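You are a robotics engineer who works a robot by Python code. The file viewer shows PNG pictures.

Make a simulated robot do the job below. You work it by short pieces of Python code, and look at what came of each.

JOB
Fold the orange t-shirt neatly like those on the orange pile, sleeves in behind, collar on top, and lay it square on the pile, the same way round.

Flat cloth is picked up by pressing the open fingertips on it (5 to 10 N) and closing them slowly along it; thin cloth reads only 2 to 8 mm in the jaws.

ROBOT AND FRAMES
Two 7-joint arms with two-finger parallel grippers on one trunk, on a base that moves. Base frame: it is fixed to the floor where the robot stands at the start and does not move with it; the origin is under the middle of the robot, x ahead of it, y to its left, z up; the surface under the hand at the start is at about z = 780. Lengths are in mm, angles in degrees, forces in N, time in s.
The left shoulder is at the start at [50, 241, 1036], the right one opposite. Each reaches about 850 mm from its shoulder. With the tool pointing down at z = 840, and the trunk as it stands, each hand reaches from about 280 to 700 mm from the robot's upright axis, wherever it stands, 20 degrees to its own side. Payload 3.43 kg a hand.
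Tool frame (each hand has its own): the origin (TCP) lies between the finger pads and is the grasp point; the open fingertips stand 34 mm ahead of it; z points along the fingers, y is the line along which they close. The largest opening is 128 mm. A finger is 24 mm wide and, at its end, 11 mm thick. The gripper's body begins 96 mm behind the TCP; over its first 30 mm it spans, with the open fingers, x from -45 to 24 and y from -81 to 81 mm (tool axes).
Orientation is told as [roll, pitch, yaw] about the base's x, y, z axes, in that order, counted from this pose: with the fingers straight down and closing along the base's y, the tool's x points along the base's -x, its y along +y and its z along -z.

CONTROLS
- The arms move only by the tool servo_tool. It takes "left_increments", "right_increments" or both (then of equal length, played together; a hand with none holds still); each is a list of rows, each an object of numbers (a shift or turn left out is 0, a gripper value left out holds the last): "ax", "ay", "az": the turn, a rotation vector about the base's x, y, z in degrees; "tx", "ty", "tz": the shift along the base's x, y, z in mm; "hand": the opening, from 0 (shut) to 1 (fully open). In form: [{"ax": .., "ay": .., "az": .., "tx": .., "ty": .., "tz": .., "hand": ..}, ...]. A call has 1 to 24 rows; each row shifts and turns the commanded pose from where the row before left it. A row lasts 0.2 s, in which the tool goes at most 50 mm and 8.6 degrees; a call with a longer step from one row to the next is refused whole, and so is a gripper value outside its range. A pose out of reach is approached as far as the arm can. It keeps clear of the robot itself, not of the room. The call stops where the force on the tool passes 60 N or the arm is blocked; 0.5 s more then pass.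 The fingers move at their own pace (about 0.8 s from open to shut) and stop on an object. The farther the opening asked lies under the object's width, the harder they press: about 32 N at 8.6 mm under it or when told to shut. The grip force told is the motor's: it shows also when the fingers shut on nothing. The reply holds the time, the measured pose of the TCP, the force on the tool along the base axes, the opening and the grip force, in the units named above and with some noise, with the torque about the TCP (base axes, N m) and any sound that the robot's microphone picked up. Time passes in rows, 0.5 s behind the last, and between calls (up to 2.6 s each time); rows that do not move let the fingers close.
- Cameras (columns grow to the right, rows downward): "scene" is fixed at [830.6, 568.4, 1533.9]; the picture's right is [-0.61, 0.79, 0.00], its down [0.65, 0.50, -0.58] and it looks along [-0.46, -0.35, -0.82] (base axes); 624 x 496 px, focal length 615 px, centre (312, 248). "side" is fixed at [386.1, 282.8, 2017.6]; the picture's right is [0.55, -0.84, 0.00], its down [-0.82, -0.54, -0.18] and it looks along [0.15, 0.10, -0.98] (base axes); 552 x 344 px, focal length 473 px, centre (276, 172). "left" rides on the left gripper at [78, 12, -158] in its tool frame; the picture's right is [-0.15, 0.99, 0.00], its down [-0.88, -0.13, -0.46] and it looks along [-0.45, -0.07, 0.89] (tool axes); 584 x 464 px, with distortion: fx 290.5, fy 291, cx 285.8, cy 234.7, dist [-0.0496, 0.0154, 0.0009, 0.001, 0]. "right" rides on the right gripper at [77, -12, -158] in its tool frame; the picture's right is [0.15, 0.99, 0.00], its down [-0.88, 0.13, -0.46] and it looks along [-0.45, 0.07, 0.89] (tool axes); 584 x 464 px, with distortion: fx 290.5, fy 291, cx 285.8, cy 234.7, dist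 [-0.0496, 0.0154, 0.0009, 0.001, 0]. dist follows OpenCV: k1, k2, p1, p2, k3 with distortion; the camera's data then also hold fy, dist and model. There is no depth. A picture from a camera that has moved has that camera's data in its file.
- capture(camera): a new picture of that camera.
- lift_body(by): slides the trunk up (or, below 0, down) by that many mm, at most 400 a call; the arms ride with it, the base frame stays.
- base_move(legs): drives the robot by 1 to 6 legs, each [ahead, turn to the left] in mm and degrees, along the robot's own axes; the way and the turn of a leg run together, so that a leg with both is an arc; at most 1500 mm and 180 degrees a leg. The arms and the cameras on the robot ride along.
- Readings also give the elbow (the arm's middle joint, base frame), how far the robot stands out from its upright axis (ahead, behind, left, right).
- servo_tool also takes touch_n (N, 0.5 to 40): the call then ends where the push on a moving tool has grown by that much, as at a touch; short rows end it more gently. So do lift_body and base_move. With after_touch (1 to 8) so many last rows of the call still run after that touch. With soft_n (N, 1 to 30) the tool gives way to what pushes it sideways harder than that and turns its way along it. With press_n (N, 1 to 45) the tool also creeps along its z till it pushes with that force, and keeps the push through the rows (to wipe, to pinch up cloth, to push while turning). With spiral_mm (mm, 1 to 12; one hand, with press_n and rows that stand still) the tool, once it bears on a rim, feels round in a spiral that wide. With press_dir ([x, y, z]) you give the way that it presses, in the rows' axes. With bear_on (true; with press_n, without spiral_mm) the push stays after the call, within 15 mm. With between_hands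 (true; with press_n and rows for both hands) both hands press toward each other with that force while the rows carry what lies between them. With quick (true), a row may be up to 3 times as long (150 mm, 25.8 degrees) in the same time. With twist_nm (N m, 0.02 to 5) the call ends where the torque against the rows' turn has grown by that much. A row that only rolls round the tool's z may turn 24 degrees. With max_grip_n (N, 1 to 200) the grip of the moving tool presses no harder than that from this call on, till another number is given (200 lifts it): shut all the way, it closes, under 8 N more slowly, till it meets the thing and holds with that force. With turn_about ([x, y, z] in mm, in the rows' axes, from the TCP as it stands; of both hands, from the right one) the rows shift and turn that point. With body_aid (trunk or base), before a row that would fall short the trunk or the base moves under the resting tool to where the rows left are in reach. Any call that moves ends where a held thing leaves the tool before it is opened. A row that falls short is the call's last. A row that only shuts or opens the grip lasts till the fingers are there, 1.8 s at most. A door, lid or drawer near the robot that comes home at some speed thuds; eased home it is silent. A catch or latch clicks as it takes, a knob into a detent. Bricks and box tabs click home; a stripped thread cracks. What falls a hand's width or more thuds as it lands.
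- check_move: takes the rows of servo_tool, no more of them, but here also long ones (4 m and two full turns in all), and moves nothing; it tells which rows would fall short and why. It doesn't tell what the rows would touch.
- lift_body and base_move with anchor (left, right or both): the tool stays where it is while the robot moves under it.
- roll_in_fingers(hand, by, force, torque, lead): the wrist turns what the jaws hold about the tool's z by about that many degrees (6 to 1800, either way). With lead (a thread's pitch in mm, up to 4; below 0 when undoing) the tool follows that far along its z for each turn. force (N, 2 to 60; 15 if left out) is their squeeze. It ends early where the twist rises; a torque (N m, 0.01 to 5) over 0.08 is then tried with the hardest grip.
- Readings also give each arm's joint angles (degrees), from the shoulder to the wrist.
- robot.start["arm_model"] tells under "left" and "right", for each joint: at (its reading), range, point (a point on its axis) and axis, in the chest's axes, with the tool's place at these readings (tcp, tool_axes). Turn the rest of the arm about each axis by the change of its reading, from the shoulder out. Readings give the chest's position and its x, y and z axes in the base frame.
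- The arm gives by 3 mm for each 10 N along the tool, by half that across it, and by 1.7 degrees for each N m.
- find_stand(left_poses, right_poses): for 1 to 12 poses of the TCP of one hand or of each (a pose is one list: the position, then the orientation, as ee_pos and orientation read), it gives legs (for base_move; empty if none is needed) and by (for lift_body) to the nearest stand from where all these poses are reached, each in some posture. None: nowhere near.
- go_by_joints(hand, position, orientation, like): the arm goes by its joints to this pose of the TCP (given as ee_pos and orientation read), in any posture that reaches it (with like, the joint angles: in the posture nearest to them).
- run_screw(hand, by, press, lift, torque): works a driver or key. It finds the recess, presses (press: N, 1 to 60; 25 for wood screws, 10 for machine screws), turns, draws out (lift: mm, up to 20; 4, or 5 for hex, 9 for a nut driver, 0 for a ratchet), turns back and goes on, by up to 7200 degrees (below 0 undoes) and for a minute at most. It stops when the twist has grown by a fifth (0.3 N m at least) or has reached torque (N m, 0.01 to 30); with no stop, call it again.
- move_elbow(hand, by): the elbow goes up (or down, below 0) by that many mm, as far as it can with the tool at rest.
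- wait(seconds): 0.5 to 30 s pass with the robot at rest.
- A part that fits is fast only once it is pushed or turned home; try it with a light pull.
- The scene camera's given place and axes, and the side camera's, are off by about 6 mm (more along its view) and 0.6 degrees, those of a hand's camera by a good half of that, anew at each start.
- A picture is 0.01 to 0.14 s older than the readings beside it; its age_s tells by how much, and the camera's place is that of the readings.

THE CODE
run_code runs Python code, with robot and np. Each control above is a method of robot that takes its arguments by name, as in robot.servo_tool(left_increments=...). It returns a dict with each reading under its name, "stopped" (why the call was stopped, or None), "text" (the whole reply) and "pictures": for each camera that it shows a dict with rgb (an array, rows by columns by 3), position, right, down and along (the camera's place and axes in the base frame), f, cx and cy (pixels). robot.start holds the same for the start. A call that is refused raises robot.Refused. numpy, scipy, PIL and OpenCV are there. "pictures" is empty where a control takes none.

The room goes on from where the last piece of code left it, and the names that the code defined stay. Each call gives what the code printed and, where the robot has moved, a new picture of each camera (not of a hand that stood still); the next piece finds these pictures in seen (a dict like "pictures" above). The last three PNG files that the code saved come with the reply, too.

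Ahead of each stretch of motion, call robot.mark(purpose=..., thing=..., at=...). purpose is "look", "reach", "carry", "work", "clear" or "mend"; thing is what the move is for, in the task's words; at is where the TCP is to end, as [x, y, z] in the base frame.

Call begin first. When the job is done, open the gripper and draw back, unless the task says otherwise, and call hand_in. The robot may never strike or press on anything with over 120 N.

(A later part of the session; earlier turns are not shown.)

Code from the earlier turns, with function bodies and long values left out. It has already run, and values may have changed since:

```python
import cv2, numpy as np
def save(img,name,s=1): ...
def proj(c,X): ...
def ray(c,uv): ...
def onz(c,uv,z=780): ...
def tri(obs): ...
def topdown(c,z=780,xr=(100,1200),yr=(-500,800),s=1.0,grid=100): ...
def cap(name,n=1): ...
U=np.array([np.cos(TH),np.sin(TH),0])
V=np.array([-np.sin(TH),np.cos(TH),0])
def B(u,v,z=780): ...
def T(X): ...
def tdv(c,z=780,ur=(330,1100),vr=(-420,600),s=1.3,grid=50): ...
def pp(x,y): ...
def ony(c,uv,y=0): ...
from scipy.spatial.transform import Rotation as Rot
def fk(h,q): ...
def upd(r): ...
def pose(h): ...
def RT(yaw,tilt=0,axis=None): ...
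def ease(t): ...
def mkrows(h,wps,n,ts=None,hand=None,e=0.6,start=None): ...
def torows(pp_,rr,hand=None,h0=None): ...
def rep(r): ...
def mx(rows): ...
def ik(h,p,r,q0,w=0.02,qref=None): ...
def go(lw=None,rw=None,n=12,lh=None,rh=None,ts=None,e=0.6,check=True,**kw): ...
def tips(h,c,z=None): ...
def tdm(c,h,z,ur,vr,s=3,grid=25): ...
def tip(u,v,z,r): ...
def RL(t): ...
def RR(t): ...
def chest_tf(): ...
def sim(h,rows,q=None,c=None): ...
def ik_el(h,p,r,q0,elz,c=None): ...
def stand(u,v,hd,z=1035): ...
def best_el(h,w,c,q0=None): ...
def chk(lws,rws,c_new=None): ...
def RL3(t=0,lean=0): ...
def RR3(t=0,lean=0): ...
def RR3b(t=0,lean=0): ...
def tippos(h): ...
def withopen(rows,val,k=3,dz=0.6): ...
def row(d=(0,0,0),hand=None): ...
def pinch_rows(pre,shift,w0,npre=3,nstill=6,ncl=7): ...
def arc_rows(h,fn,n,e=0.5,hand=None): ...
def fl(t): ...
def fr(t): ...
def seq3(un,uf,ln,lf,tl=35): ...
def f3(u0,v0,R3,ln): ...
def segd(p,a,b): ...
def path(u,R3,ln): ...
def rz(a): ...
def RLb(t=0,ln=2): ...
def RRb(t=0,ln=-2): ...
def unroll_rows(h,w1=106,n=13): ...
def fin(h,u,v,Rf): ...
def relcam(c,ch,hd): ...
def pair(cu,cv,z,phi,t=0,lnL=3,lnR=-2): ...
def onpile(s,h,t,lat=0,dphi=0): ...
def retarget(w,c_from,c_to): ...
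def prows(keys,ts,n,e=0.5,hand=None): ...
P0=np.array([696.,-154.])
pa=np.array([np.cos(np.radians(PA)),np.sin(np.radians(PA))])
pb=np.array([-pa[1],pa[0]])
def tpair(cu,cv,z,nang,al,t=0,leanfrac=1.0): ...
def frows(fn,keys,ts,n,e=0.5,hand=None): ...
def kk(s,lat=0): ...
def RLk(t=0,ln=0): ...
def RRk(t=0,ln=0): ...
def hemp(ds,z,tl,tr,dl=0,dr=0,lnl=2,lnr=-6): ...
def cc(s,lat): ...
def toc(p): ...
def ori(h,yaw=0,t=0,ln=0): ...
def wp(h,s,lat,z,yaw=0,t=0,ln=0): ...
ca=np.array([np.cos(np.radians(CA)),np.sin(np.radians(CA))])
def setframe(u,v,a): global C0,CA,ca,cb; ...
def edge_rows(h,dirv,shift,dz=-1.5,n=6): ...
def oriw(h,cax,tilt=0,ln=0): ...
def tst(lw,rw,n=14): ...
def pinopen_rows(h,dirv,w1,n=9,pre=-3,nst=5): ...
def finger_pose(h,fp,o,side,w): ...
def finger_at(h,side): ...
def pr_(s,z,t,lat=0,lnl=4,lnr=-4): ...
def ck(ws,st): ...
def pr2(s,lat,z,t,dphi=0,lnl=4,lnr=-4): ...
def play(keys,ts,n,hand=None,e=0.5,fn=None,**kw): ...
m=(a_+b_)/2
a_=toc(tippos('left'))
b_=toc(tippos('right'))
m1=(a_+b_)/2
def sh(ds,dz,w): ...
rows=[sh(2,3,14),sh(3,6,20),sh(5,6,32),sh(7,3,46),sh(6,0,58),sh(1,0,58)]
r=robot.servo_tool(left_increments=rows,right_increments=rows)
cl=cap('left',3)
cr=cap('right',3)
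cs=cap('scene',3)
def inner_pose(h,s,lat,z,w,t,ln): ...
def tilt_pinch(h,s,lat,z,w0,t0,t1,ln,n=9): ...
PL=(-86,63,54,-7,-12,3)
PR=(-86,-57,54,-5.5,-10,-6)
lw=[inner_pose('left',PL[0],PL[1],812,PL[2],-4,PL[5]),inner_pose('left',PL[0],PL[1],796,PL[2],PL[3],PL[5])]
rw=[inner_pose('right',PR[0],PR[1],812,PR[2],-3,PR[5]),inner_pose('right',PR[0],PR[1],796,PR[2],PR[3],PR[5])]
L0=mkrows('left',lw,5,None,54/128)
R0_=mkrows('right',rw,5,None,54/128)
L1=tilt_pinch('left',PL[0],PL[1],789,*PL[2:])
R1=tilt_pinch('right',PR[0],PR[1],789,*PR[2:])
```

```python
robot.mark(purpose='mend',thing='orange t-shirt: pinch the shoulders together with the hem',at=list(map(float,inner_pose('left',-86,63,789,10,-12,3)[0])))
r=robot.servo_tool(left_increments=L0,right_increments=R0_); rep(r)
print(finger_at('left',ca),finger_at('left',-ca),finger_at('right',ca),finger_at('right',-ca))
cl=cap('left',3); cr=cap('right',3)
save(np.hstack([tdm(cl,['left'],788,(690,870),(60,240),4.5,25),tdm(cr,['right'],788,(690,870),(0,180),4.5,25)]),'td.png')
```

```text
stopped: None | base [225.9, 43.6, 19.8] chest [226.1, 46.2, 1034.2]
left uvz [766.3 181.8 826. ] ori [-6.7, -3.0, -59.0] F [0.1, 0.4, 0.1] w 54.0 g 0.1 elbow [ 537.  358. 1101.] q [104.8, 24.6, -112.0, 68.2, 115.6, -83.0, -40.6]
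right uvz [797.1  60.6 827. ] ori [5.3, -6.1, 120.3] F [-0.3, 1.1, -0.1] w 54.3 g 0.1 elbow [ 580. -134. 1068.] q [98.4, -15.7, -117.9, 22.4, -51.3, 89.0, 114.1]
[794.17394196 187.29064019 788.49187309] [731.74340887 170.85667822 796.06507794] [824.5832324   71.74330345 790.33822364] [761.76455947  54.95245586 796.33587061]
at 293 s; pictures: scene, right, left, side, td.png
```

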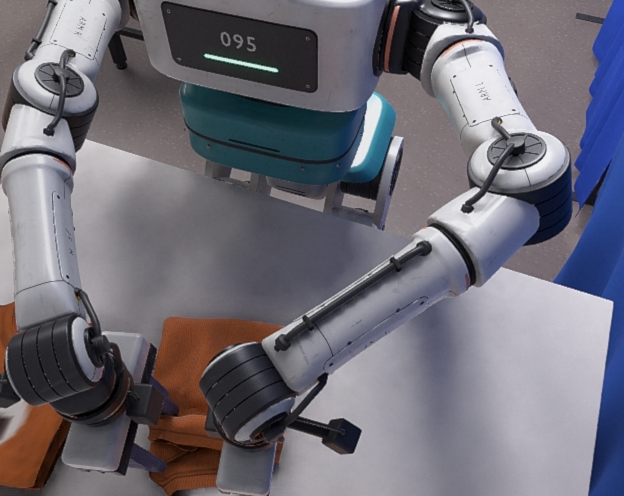

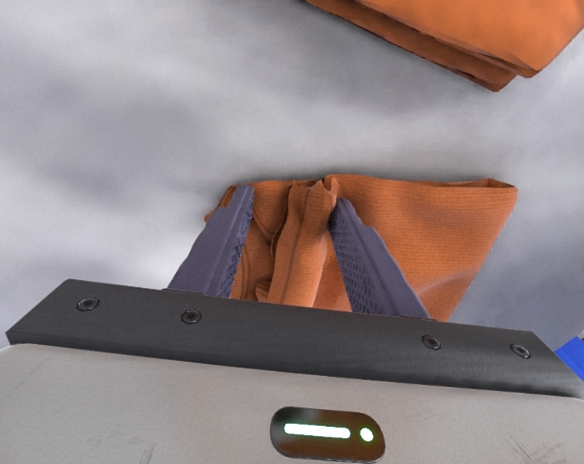

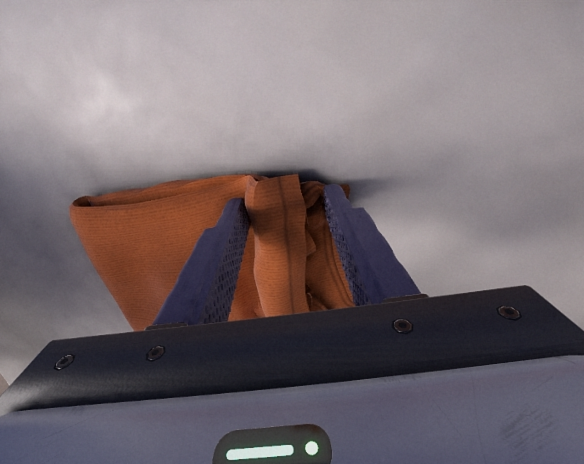

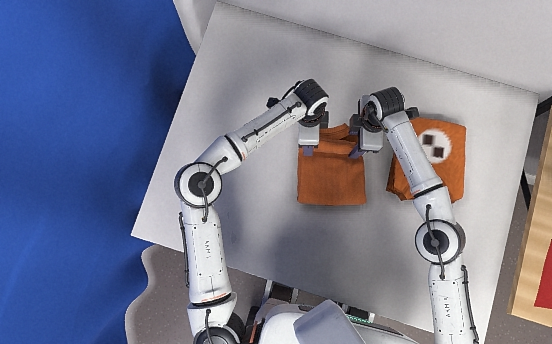

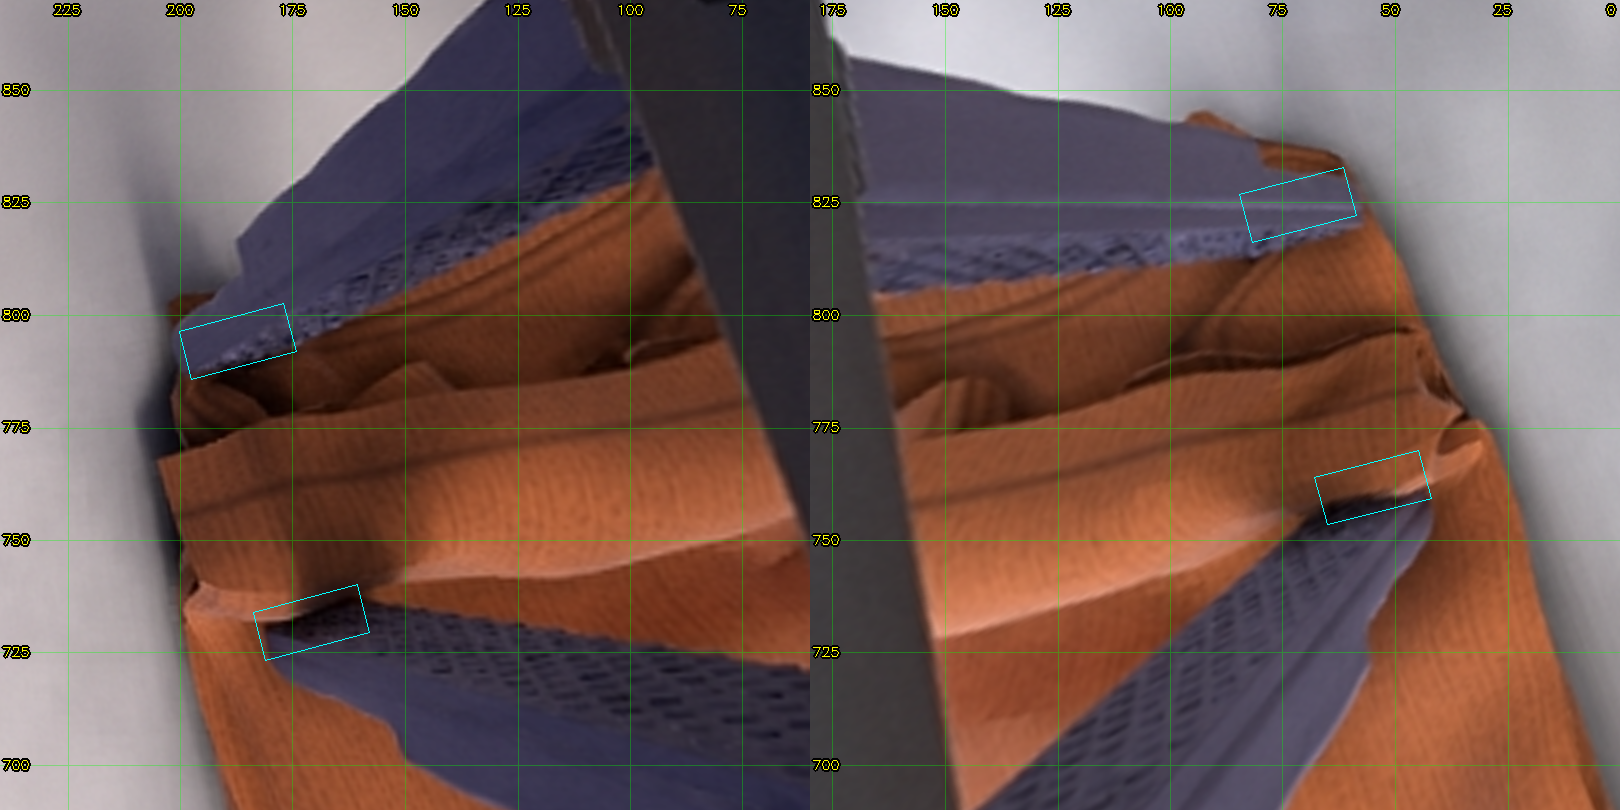

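```python
r=robot.servo_tool(left_increments=L1,right_increments=R1,press_n=9); rep(r)
print(finger_at('left',ca),finger_at('left',-ca),finger_at('right',ca),finger_at('right',-ca))
cl=cap('left',3); cr=cap('right',3); cs=cap('scene',3)
save(np.hstack([cl['rgb'][130:330,180:430],cr['rgb'][130:330,160:410]]),'hands.png',3.4)
save(cs['rgb'][330:,100:320],'sc.png',5)
```

```text
stopped: None | base [225.9, 43.6, 19.8] chest [225.3, 45.8, 1034.2]
left uvz [746.9 176.5 819.8] ori [-11.4, -3.5, -58.5] F [1.1, 1.5, 7.8] w 9.9 g 31.1 elbow [ 538.  362. 1092.] q [103.0, 25.4, -110.4, 68.7, 117.5, -85.5, -40.1]
right uvz [779.2  56.4 820.7] ori [9.4, -6.0, 120.0] F [2.0, 1.9, 8.6] w 8.7 g 19.6 elbow [ 583. -137. 1065.] q [97.7, -15.1, -117.2, 23.9, -50.6, 91.5, 115.1]
[750.91177814 175.3896056  784.47127918] [731.11100375 170.1229694  788.59461237] [782.30486971  60.97775443 785.74035328] [763.53688294  55.91679194 788.94024882]
at 298 s; pictures: scene, right, left, side, hands.png, sc.png
```

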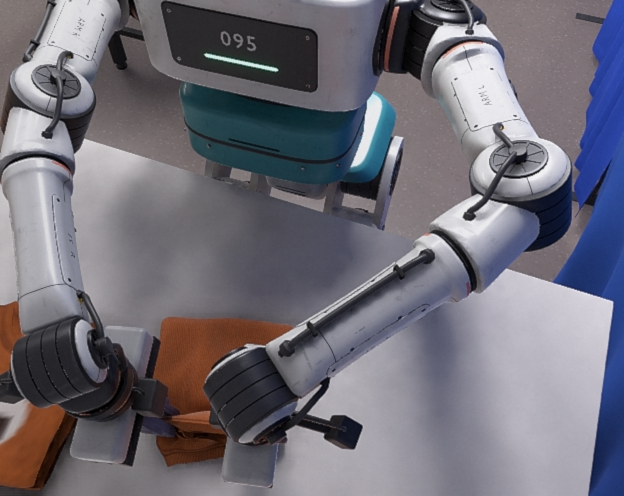

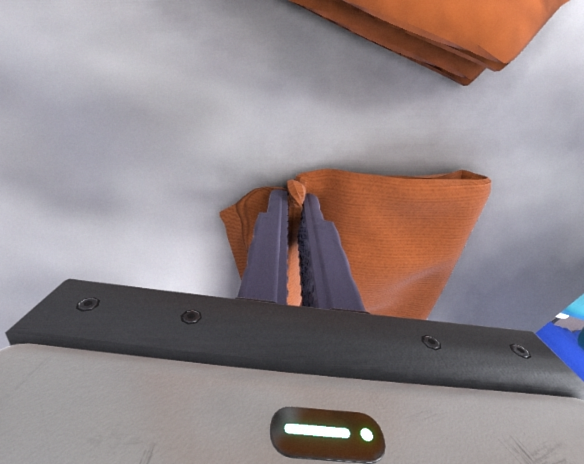

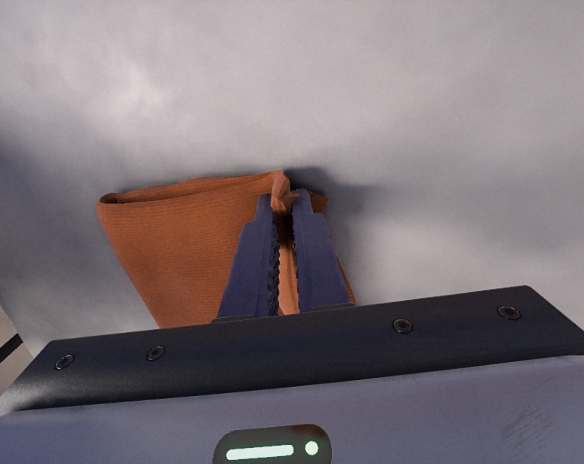

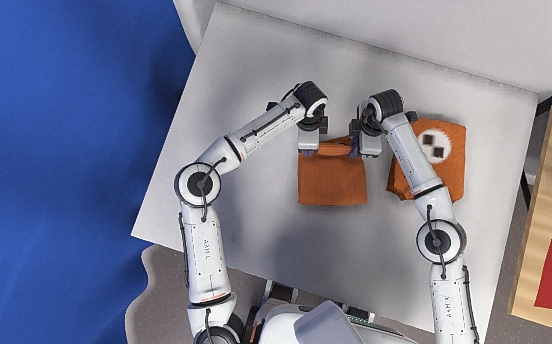

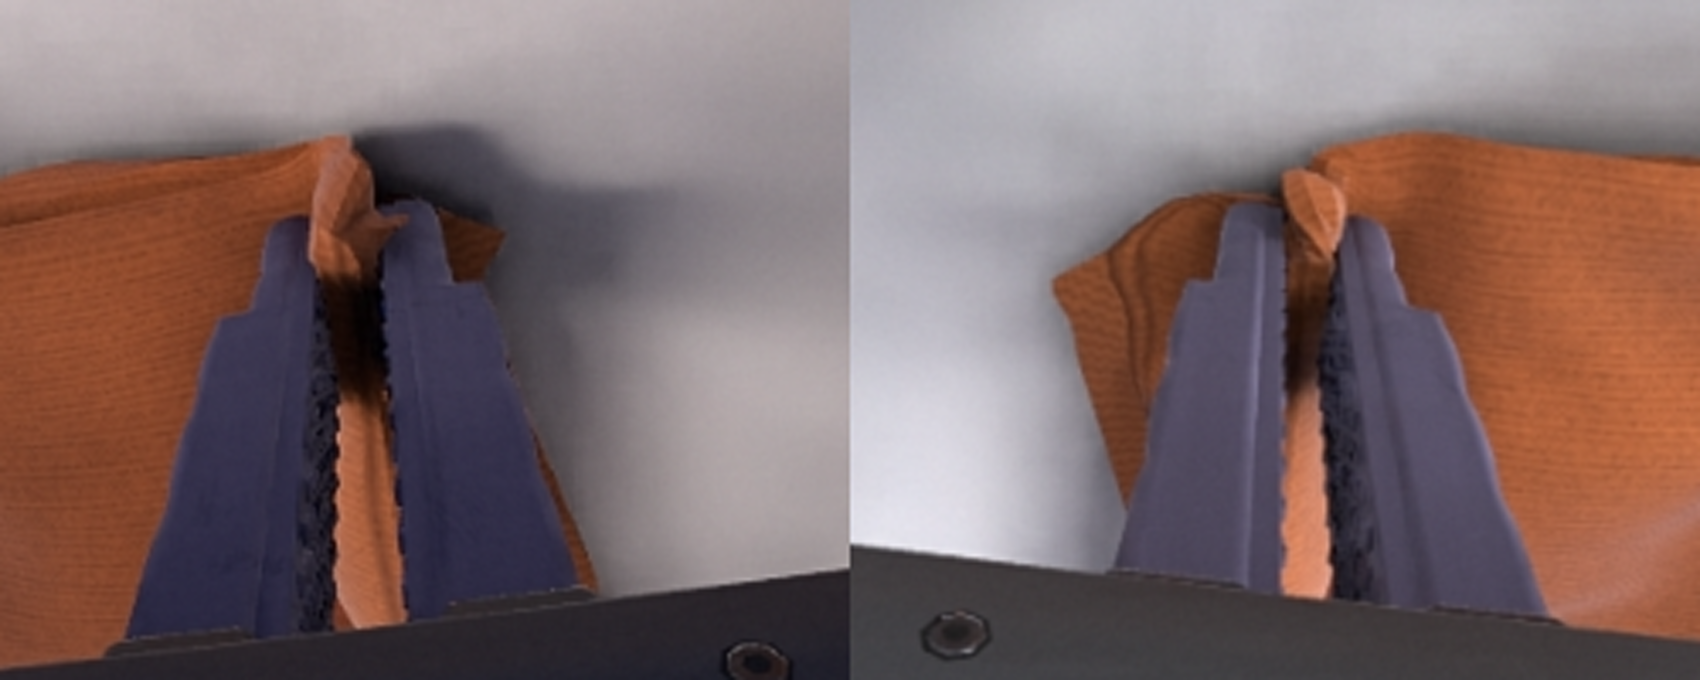

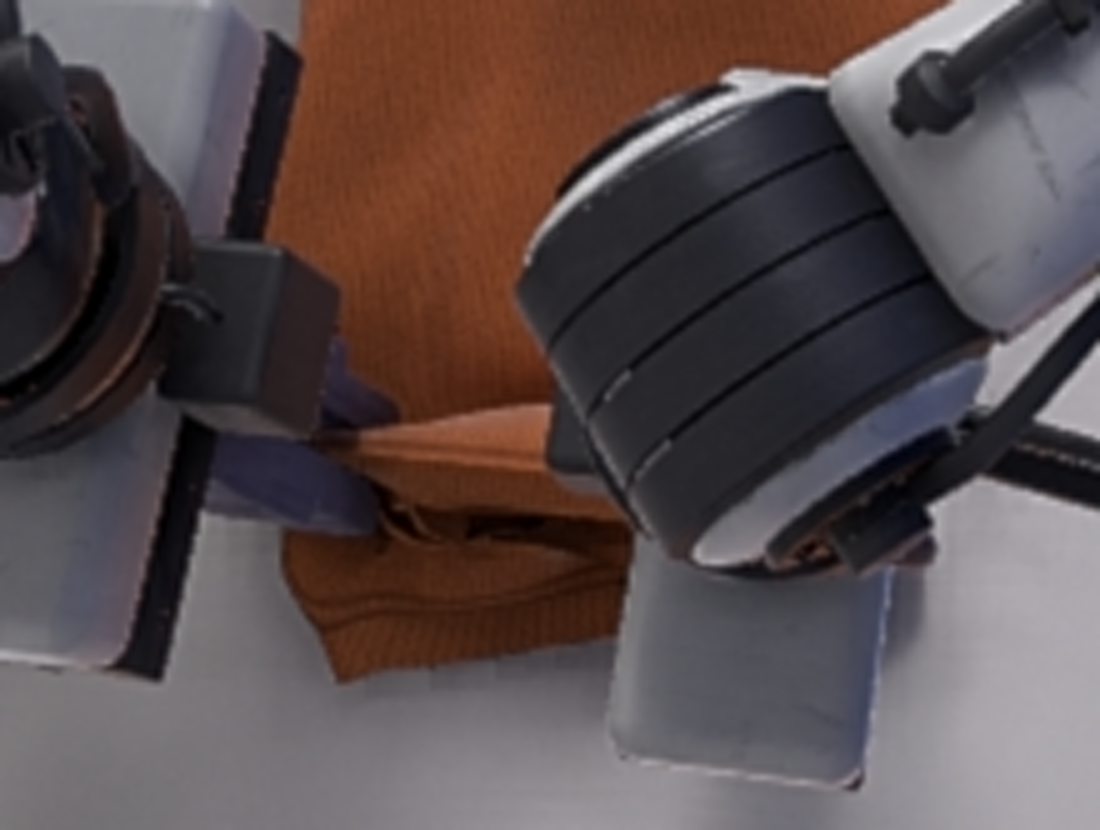

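```python
a_=toc(tippos('left')); b_=toc(tippos('right')); print(a_,b_,tippos('left')[2],tippos('right')[2])
HS=(a_[1]-b_[1])/2; m=(a_+b_)/2; GS=m.copy(); print(HS,m)
robot.mark(purpose='carry',thing='orange t-shirt: turn it face up onto the pile',at=list(map(float,onpile(70,25,55)[0][0])))
_pr2=pr2
def pr2(s,lat,z,t,dphi=0,lnl=4,lnr=-5.5): return _pr2(s,lat,z,t,dphi,lnl,lnr)
lw=[pr2(m[0]-2,m[1],812,-8)[0],pr2(m[0]-14,m[1],850,-2)[0]]; rw=[pr2(m[0]-2,m[1],812,-7)[1],pr2(m[0]-14,m[1],850,-2)[1]]
r=go(lw,rw,n=7)
cl=cap('left',2); cr=cap('right',2); cs=cap('scene',3)
save(np.hstack([cl['rgb'][80:330,50:450],cr['rgb'][80:330,150:550]]),'hands.png',2.2)
save(cs['rgb'][290:,80:340],'sc.png',4)
```

```text
[-81.72108537  62.02056012] [-80.48423927 -56.65225152] 786.5329457764861 787.3403010533161
59.33640581913942 [-81.10266232   2.6841543 ]
[array([12.3,  1.8]), array([12.1,  1.5])]
stopped: None | base [225.9, 43.6, 19.8] chest [226.2, 46.2, 1034.3]
left uvz [728.1 172.1 878.3] ori [-2.7, -3.3, -58.9] F [0.4, -1.5, -0.1] w 9.1 g 29.2 elbow [ 511.  387. 1134.] q [112.7, 30.9, -109.8, 84.1, 114.1, -83.2, -30.3]
right uvz [760.1  51.5 878.8] ori [2.6, -5.5, 120.6] F [1.6, 0.4, -0.9] w 8.4 g 17.8 elbow [ 584. -198. 1137.] q [111.0, -3.5, -115.1, 52.7, -51.4, 82.1, 127.8]
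at 300 s; pictures: scene, right, left, side, hands.png, sc.png
```

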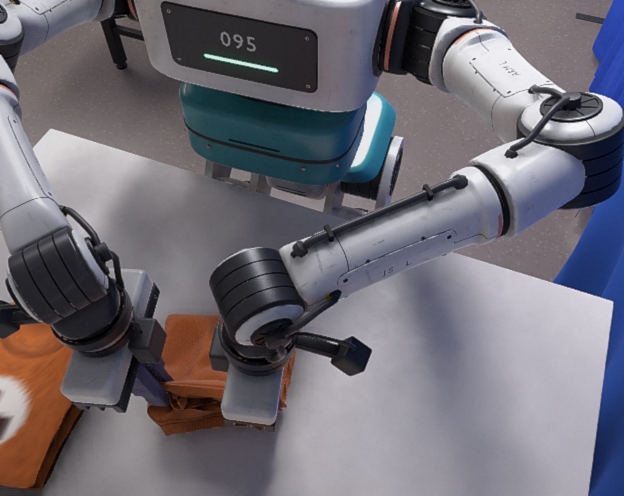

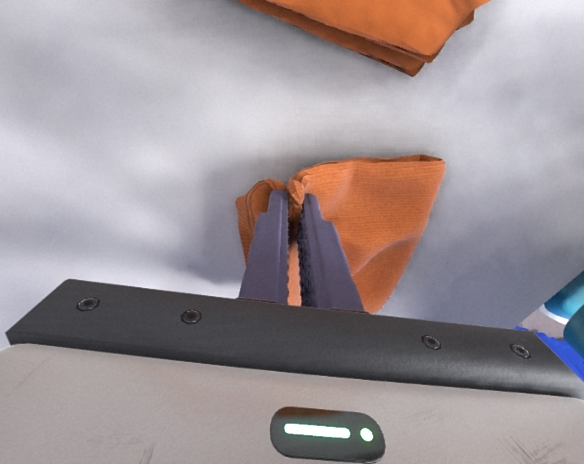

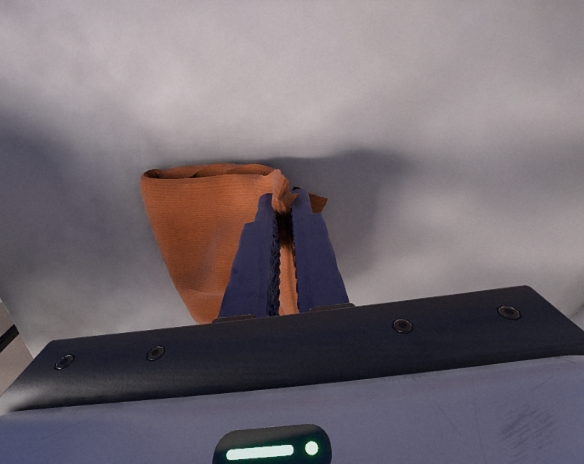

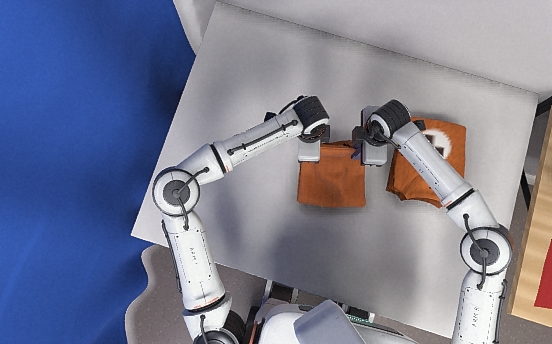

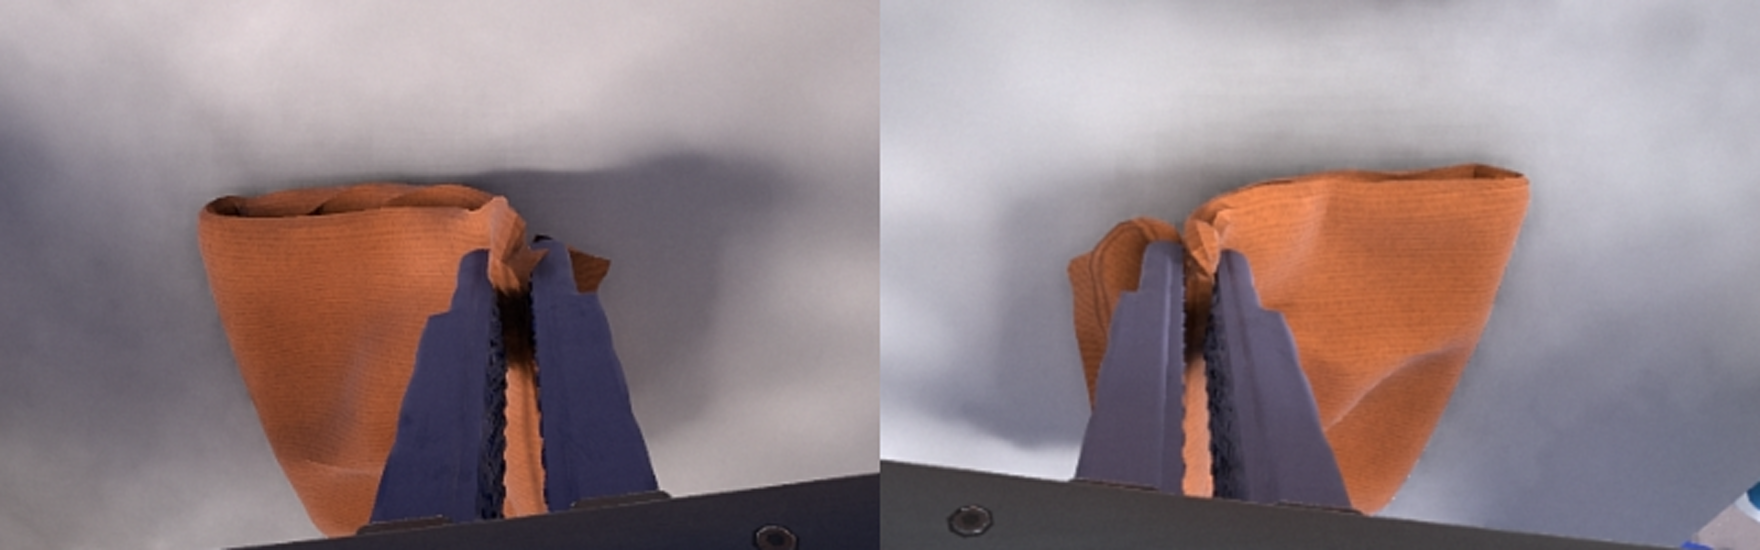

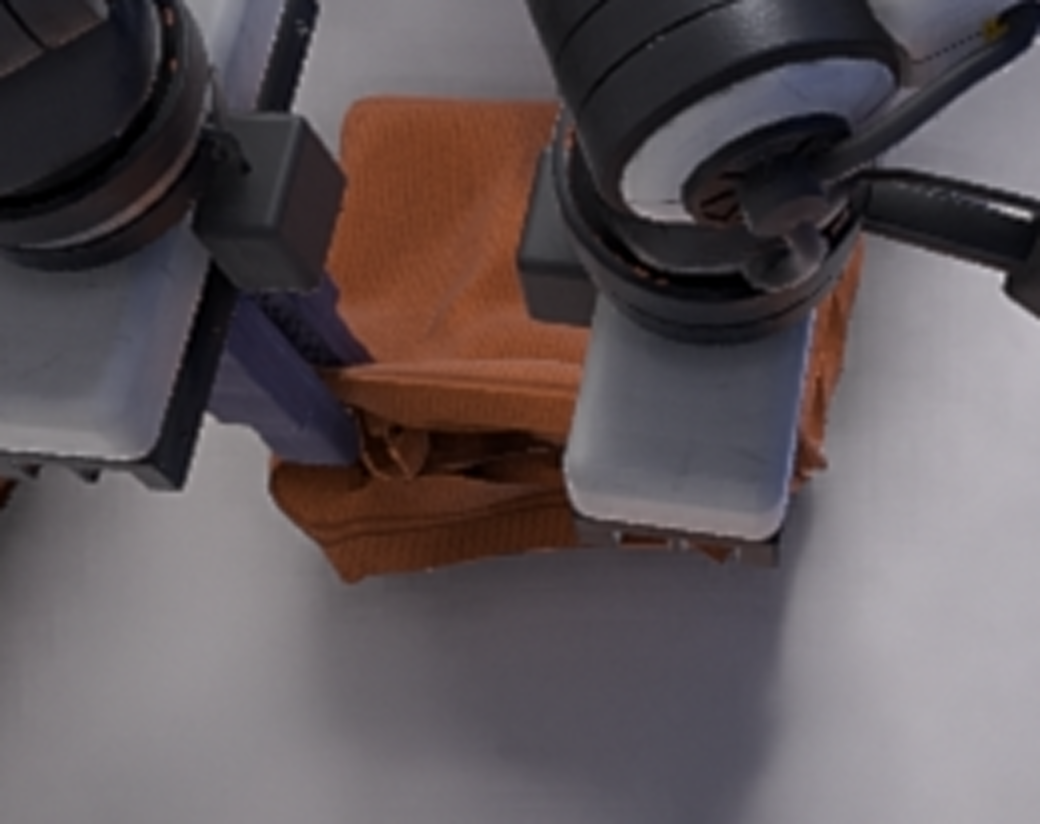

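```python
def pr3(u,v,z,ang,t,lnl=4,lnr=-5.5):
    a=np.radians(ang); b=np.array([-np.sin(a),np.cos(a)])*HS; out=[]
    a3=B(np.cos(a),np.sin(a),0); b3=B(-np.sin(a),np.cos(a),0)
    for h,sg,ln in(('left',1,lnl),('right',-1,lnr)):
        r0=rz(ang-9)*(RLk(0,0) if h=='left' else RRk(0,0))
        o=Rot.from_rotvec(-b3*np.radians(t))*Rot.from_rotvec(-a3*np.radians(ln))*r0
        out.append(tip(u+sg*b[0],v+sg*b[1],z,o))
    return tuple(out)
def op_(s,lat=0): return P0+pa*s+pb*lat
def top(p): d=np.array(p[:2])-P0; return np.array([d@pa,d@pb])
c=(tippos('left')+tippos('right'))/2; print(c)
keys=[(c[0],c[1],c[2],15.5,-2),(c[0]-14,c[1]-4,905,15,7),(c[0]-12,c[1]-10,968,14,17),(775,20,1003,12,26),(*op_(170,30),1005,9.5,37),(*op_(212,0),995,8.5,43)]
L,Rr=frows(pr3,keys,[0,0.16,0.32,0.54,0.82,1],24,0.6)
print(mx(L),mx(Rr),robot.check_move(left_increments=L,right_increments=Rr)['text'])
for h,rows in(('left',L),('right',Rr)):
    for q,e,el in sim(h,rows)[3::5]: print(h,np.round(q),np.round(e,1),np.round(el))
for te in (55,62,70):
    ws=[pr3(*op_(212),995,8.5,43),pr3(*op_(213),962,8.5,46),pr3(*op_(180),948,8.5,50),pr3(*op_(135),920,8.5,(50+te)/2),pr3(*op_(102),882,8.5,te),pr3(*op_(85),842,8.5,te),pr3(*op_(40),850,8.5,te)]
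    print(te,ck(ws,None))
```

```text
[742.42822311 112.04964116 844.69271432]
(np.float64(30.657609065345763), np.float64(3.124713660144472)) (np.float64(30.30332839042782), np.float64(3.1247136601444754)) every row is in reach
left [ 119.   34. -109.   94.  112.  -82.  -24.] 0.0 [ 488.  401. 1159.]
left [ 130.   35. -105.  100.  107.  -84.  -18.] 0.0 [ 459.  400. 1201.]
left [ 129.   14. -104.   85.  101.  -79.  -15.] 0.0 [ 499.  299. 1224.]
left [ 124.   -6. -106.   62.   94.  -73.  -18.] 0.0 [ 523.  194. 1202.]
left [ 121.  -11. -109.   54.   90.  -69.  -20.] 0.0 [ 530.  166. 1182.]
right [ 119.    2. -114.   67.  -53.   76.  135.] 0.0 [ 571. -230. 1179.]
right [ 132.    9. -112.   81.  -58.   71.  143.] 0.0 [ 533. -270. 1236.]
right [ 137.   27. -117.   90.  -67.   65.  139.] 0.0 [ 507. -363. 1235.]
right [ 135.   38. -122.   90.  -76.   56.  131.] 0.0 [ 497. -419. 1206.]
right [ 132.   39. -124.   88.  -82.   50.  131.] 0.0 [ 503. -424. 1193.]
55 every row is in reach
62 right hand would fall short: row 7 (row 7: joint 4, 5, 7 at its end (1 is at the shoulder); short by 5.0 mm and 0.0 degrees; the last pose is in reach with the trunk moved by 50.0 mm; with body_aid the robot looks for a place from which the rows are in reach)
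70 right hand would fall short: row 7 (row 7: joint 4, 5 at its end (1 is at the shoulder); short by 5.0 mm and 0.0 degrees; the last pose is in reach with the trunk moved by 50.0 mm; with body_aid the robot looks for a place from which the rows are in reach)
at 300 s; pictures: scene, side
```

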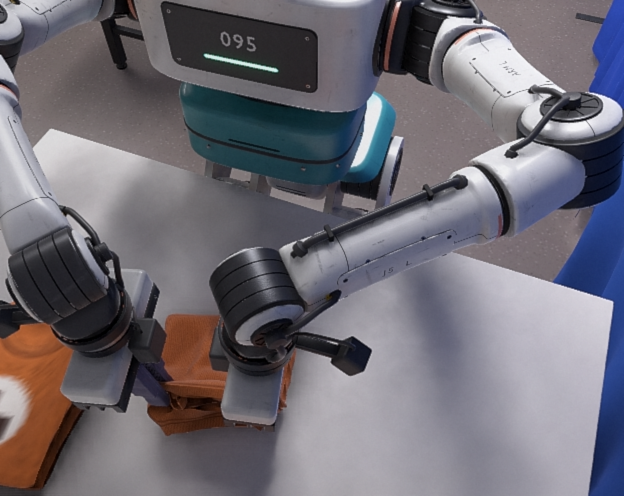

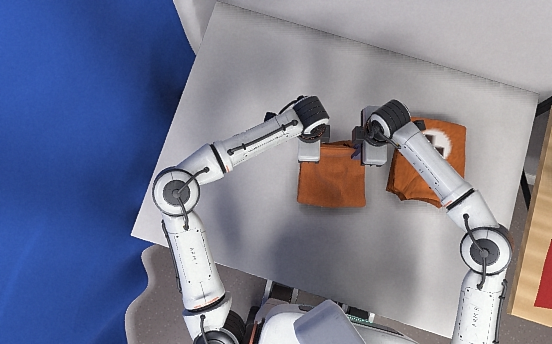

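```python
r=robot.servo_tool(left_increments=L,right_increments=Rr); rep(r)
print(top(tippos('left')),top(tippos('right')),tippos('left')[2],tippos('right')[2])
cl=cap('left',3); cr=cap('right',3); cs=cap('scene',3); cd=cap('side',3)
save(np.hstack([cl['rgb'],cr['rgb']]),'hands.png',1.5)
save(cd['rgb'][60:260,340:540],'side.png',4)
```

```text
stopped: None | base [225.9, 43.6, 19.8] chest [226.2, 46.2, 1034.2]
left uvz [ 873.7  -65.3 1020.1] ori [43.4, -2.8, -68.4] F [0.5, -2.0, -0.6] w 8.7 g 28.6 elbow [ 531.  168. 1180.] q [120.1, -10.9, -108.0, 54.2, 88.4, -69.1, -19.5]
right uvz [ 891.8 -188.1 1019.6] ori [-43.2, -3.8, 118.0] F [-2.0, -0.4, -0.4] w 7.6 g 16.1 elbow [ 503. -423. 1193.] q [131.8, 39.1, -123.4, 87.9, -82.3, 49.9, 131.1]
[212.18470394  59.13780618] [211.71754882 -59.57263315] 995.4259538195101 994.8695571294826
at 306 s; pictures: scene, right, left, side, hands.png, side.png
```

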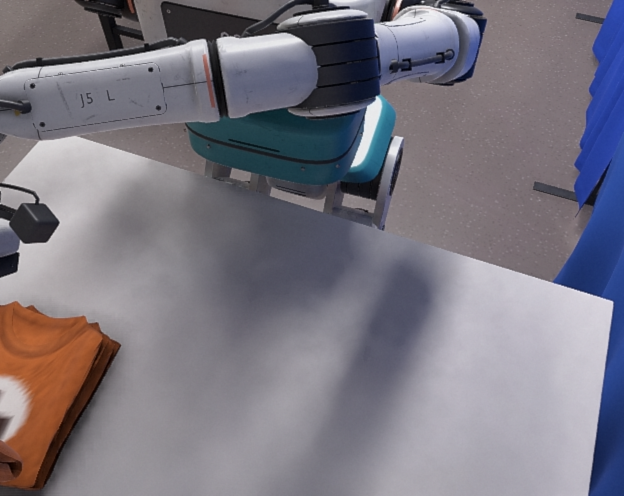

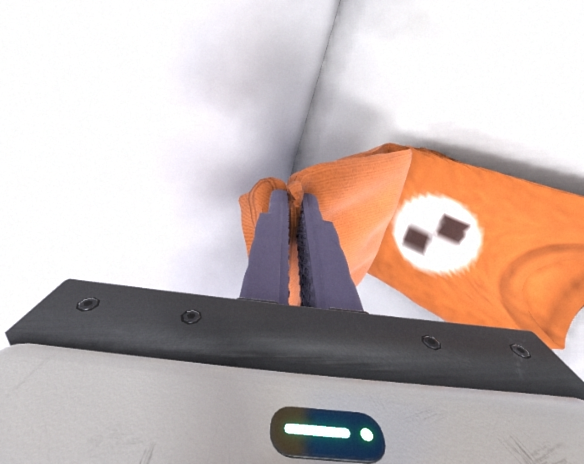

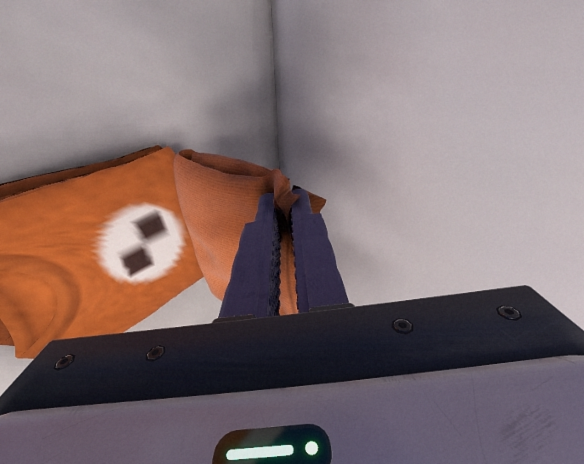

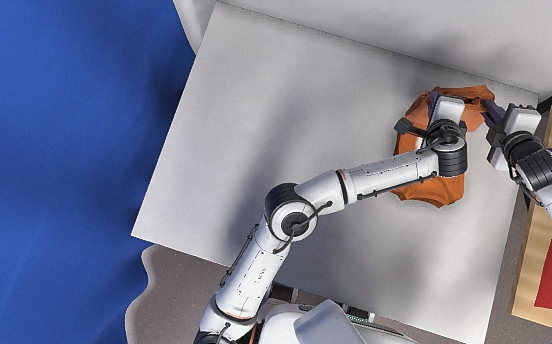

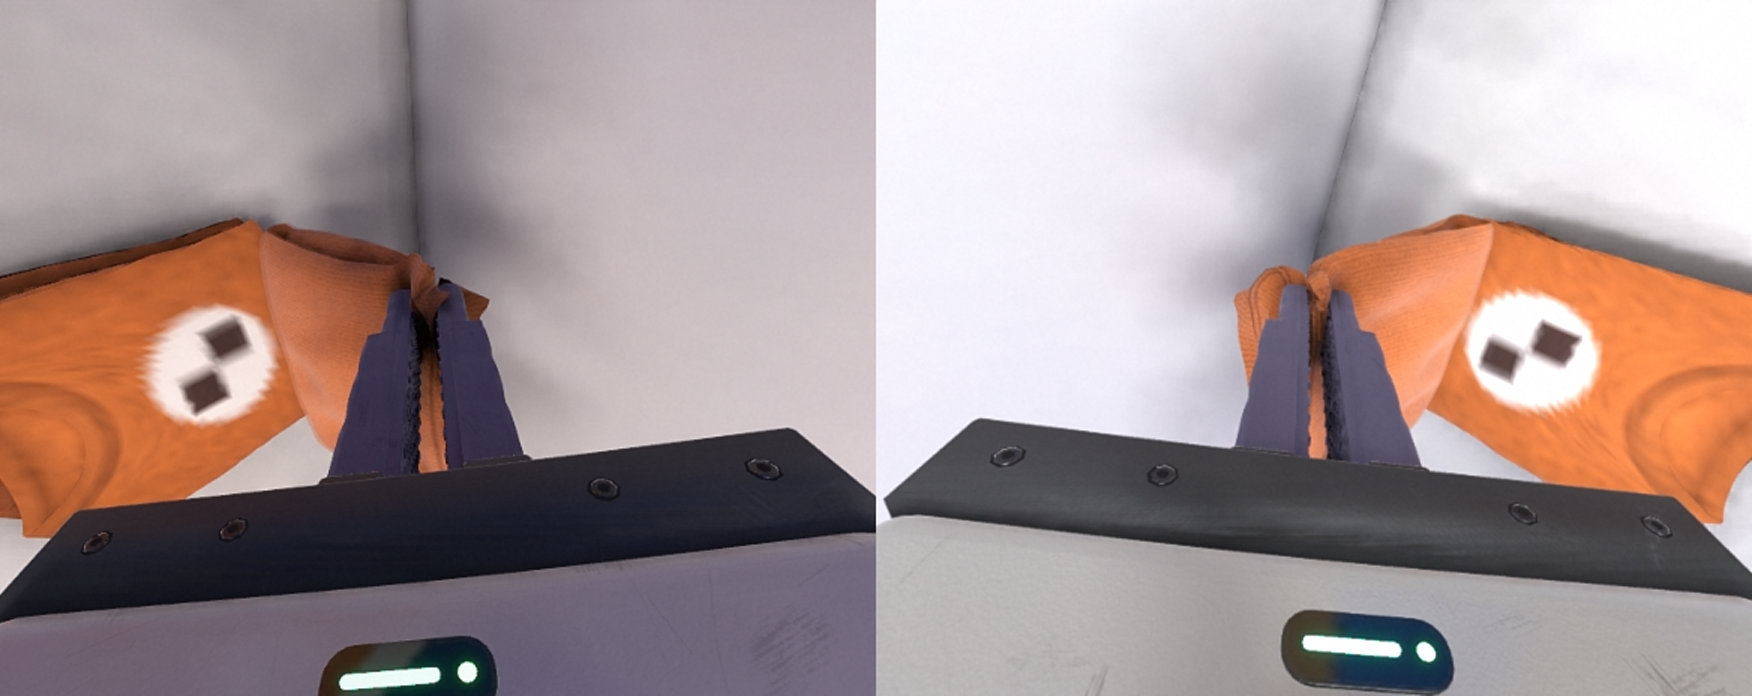

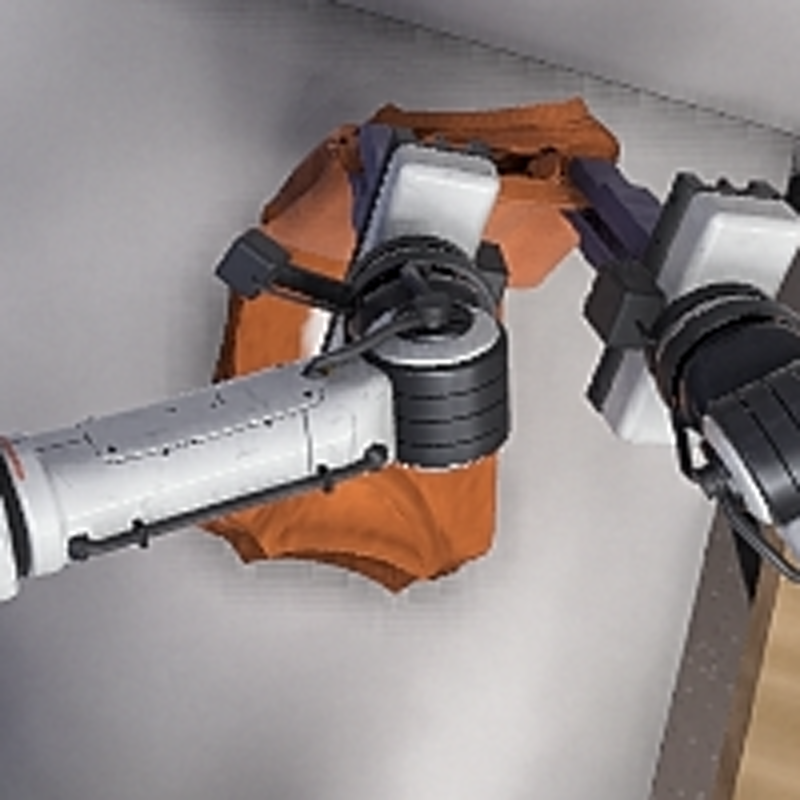

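```python
def tdp(c,z,sr=(-30,290),lr=(-140,140),s=3,grid=25):
    "top-down in the pile's frame"
    ss=np.arange(sr[1],sr[0],-1/s); ll=np.arange(lr[1],lr[0],-1/s); Lg,Sg=np.meshgrid(ll,ss)
    uv=P0[None,None]+Sg[...,None]*pa+Lg[...,None]*pb
    X=uv[...,0:1]*U+uv[...,1:2]*V+np.array([0,0,z])
    px,zz=proj(c,X.reshape(-1,3)); px=px.reshape(*Sg.shape,2).astype(np.float32)
    im=cv2.remap(np.ascontiguousarray(c['rgb']).astype(np.uint8),px[...,0],px[...,1],cv2.INTER_CUBIC)
    ov=im.copy()
    for g in range(int(np.ceil(sr[0]/grid))*grid,sr[1],grid):
        y=int((sr[1]-g)*s); cv2.line(ov,(0,y),(im.shape[1],y),(0,255,0),1); cv2.putText(im,str(g),(2,y-2),0,0.45,(0,0,255),1); cv2.putText(ov,str(g),(2,y-2),0,0.45,(0,0,255),1)
    for g in range(int(np.ceil(lr[0]/grid))*grid,lr[1],grid):
        x=int((lr[1]-g)*s); cv2.line(ov,(x,0),(x,im.shape[0]),(0,255,0),1); cv2.putText(im,str(g),(x+2,14),0,0.45,(0,0,255),1); cv2.putText(ov,str(g),(x+2,14),0,0.45,(0,0,255),1)
    return cv2.addWeighted(im,0.65,ov,0.35,0)
print(B(1,0,0),U)
save(np.hstack([tdp(cl,817),tdp(cr,817)]),'td.png')
save(np.hstack([cl['rgb'][130:320,140:300],cr['rgb'][130:320,290:450]]),'hands.png',5)
for nm,o in [('BL',[(cl,(178,154)),(cr,(366,276))]),('BR',[(cl,(215,297)),(cr,(411,151))])]:
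    X,e=tri([(c_,np.array(p_,float)) for c_,p_ in o]); print(nm,top(T(X)),X[2],e)
```

```text
[0.96174131 0.27395922 0.        ] [0.96174131 0.27395922 0.        ]
BL [205.70171936  82.17040453] 826.5793317442241 [array([-8.6,  2.8]), array([-6.9, -2.1])]
BR [190.56392581 -93.32259006] 851.5204990014746 [array([-0.6,  0.2]), array([-0.7, -0.2])]
at 306 s; pictures: td.png, hands.png
```

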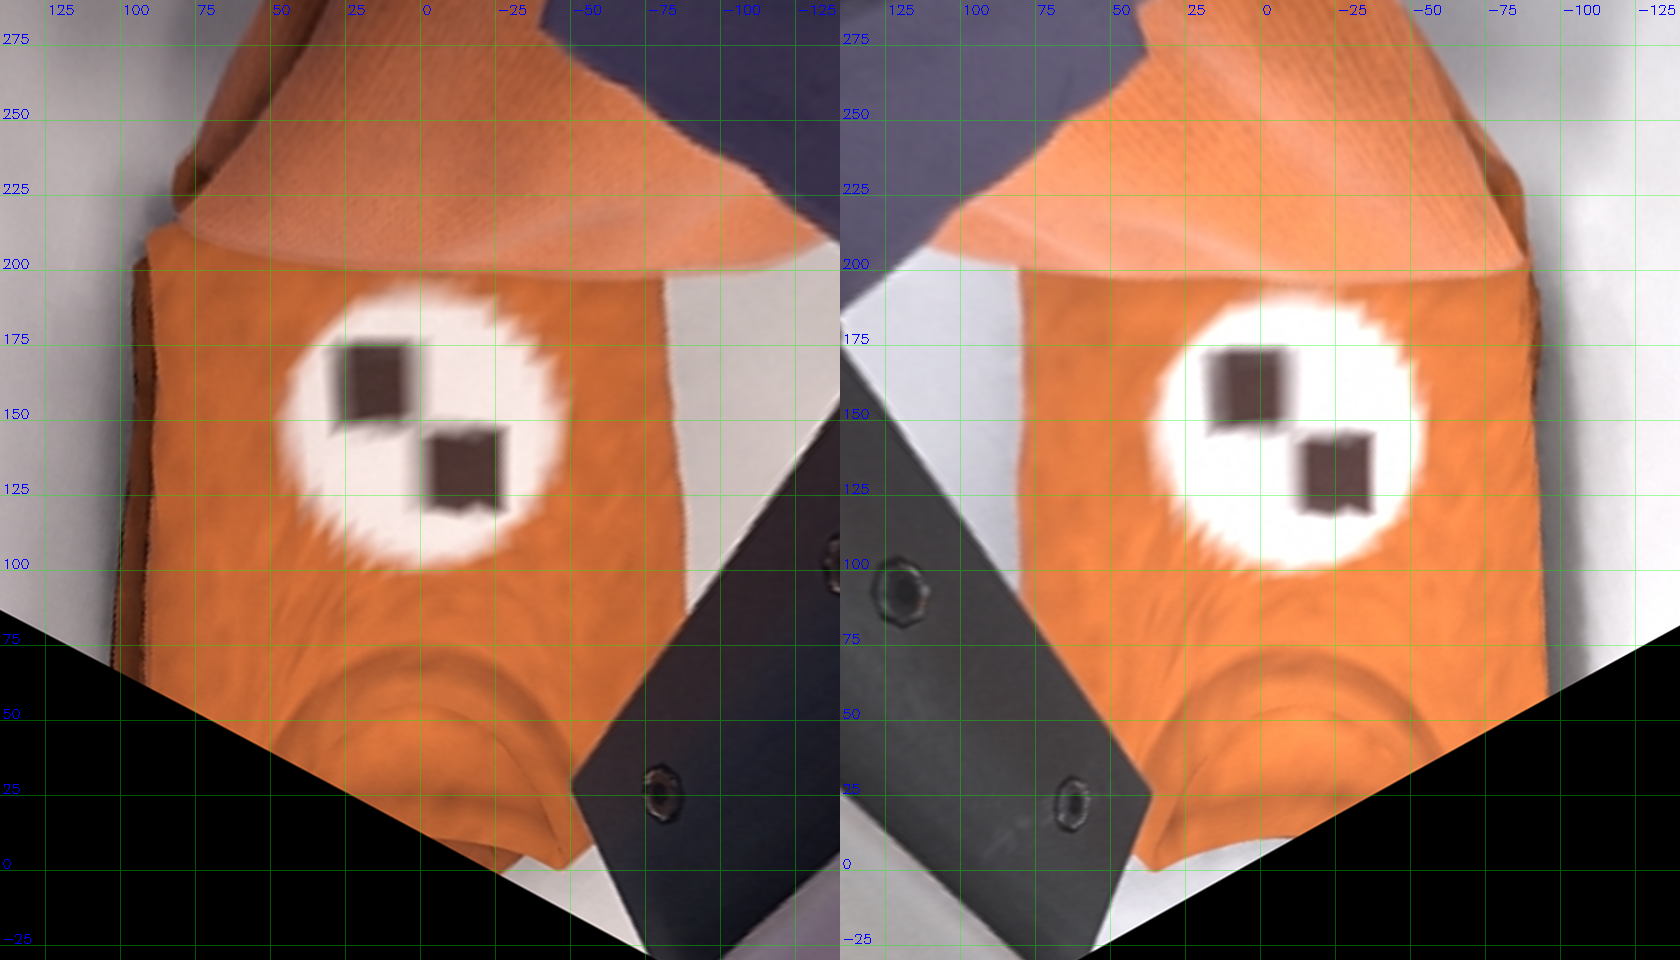

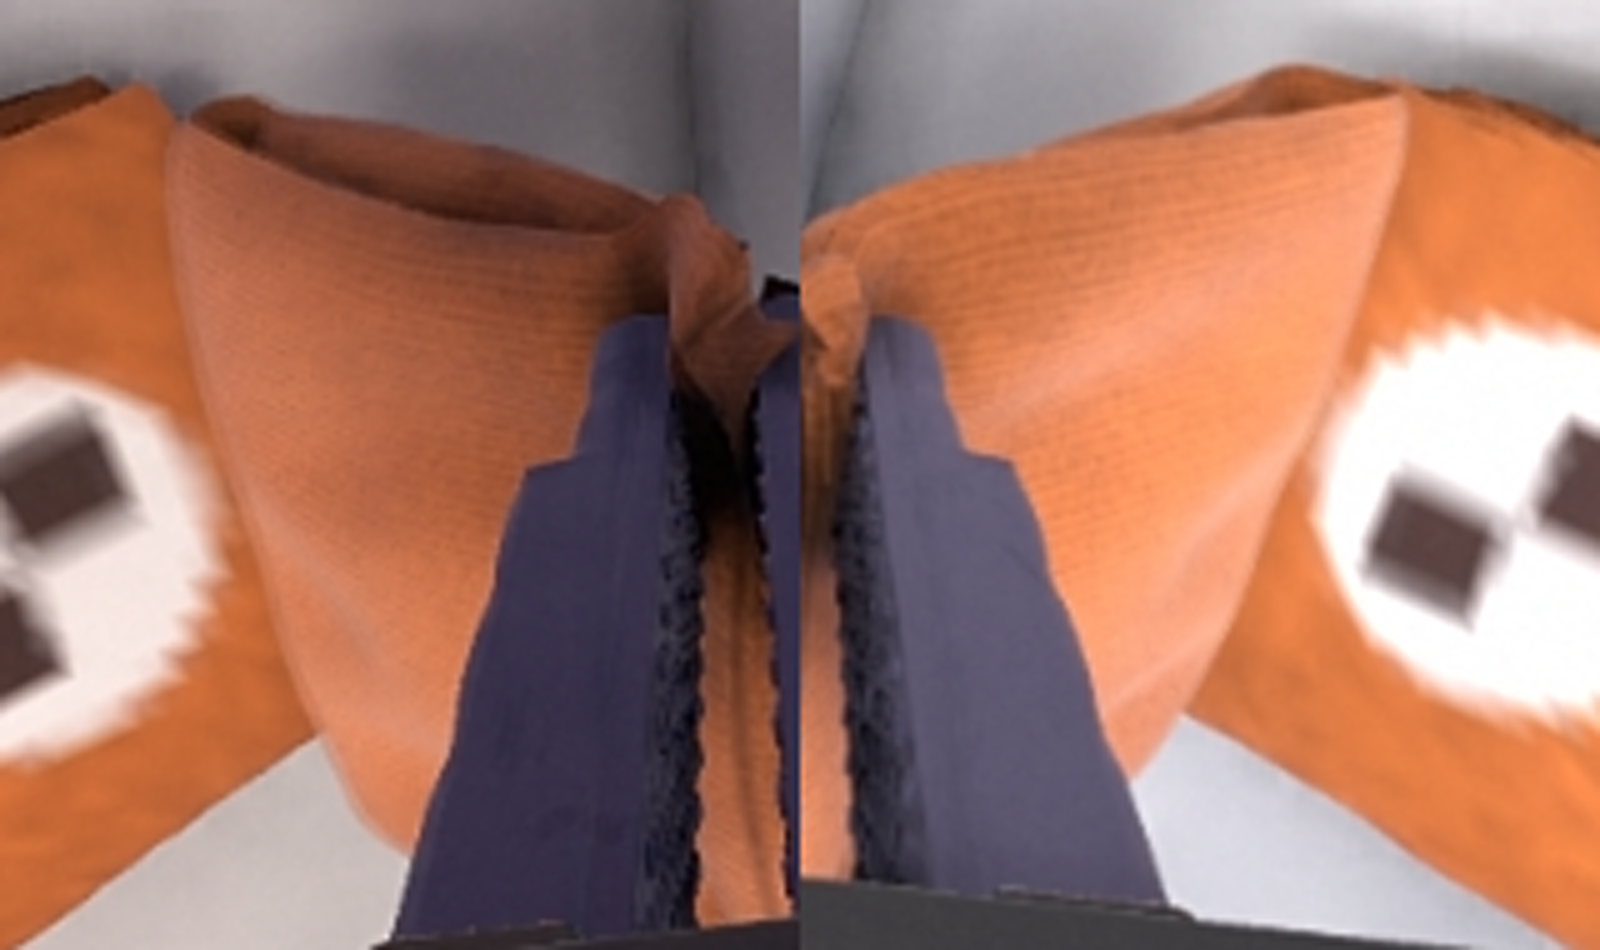

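```python
fn=lambda s,l,z,t: pr3(*op_(s,l),z,8.5,t)
keys=[(212,0,995,43),(238,0,978,46),(238,0,956,47),(200,0,946,50),(150,0,920,54),(114,0,882,58)]
r=play(keys,[0,0.18,0.32,0.52,0.78,1],16,fn=fn,e=0.4)
print(top(tippos('left')),top(tippos('right')),tippos('left')[2],tippos('right')[2])
cl=cap('left',3); cr=cap('right',3); cs=cap('scene',3); cd=cap('side',3)
save(np.hstack([cl['rgb'],cr['rgb']]),'hands.png',1.5)
save(np.hstack([tdp(cs,825),tdp(cd,825)]),'td.png')
```

```text
[19.2  1.2] [19.2  1.2] every row is in reach
stopped: None | base [225.9, 43.6, 19.8] chest [226.3, 46.1, 1033.5]
left uvz [771.9 -80.4 899.9] ori [57.9, -2.1, -69.3] F [-0.2, -2.1, -0.5] w 8.7 g 28.1 elbow [ 531.  163. 1179.] q [120.9, -12.1, -118.7, 94.3, 60.3, -71.6, 30.3]
right uvz [ 789.7 -203.3  899.9] ori [-58.0, -3.2, 119.3] F [-0.9, 0.6, 0.9] w 7.2 g 15.1 elbow [ 456. -520. 1061.] q [103.2, 66.0, -106.8, 128.8, -143.7, 53.1, 166.9]
[114.63088904  59.01009483] [114.03184962 -59.17176297] 881.8445825765137 881.9108381653843
at 310 s; pictures: scene, right, left, side, hands.png, td.png
```

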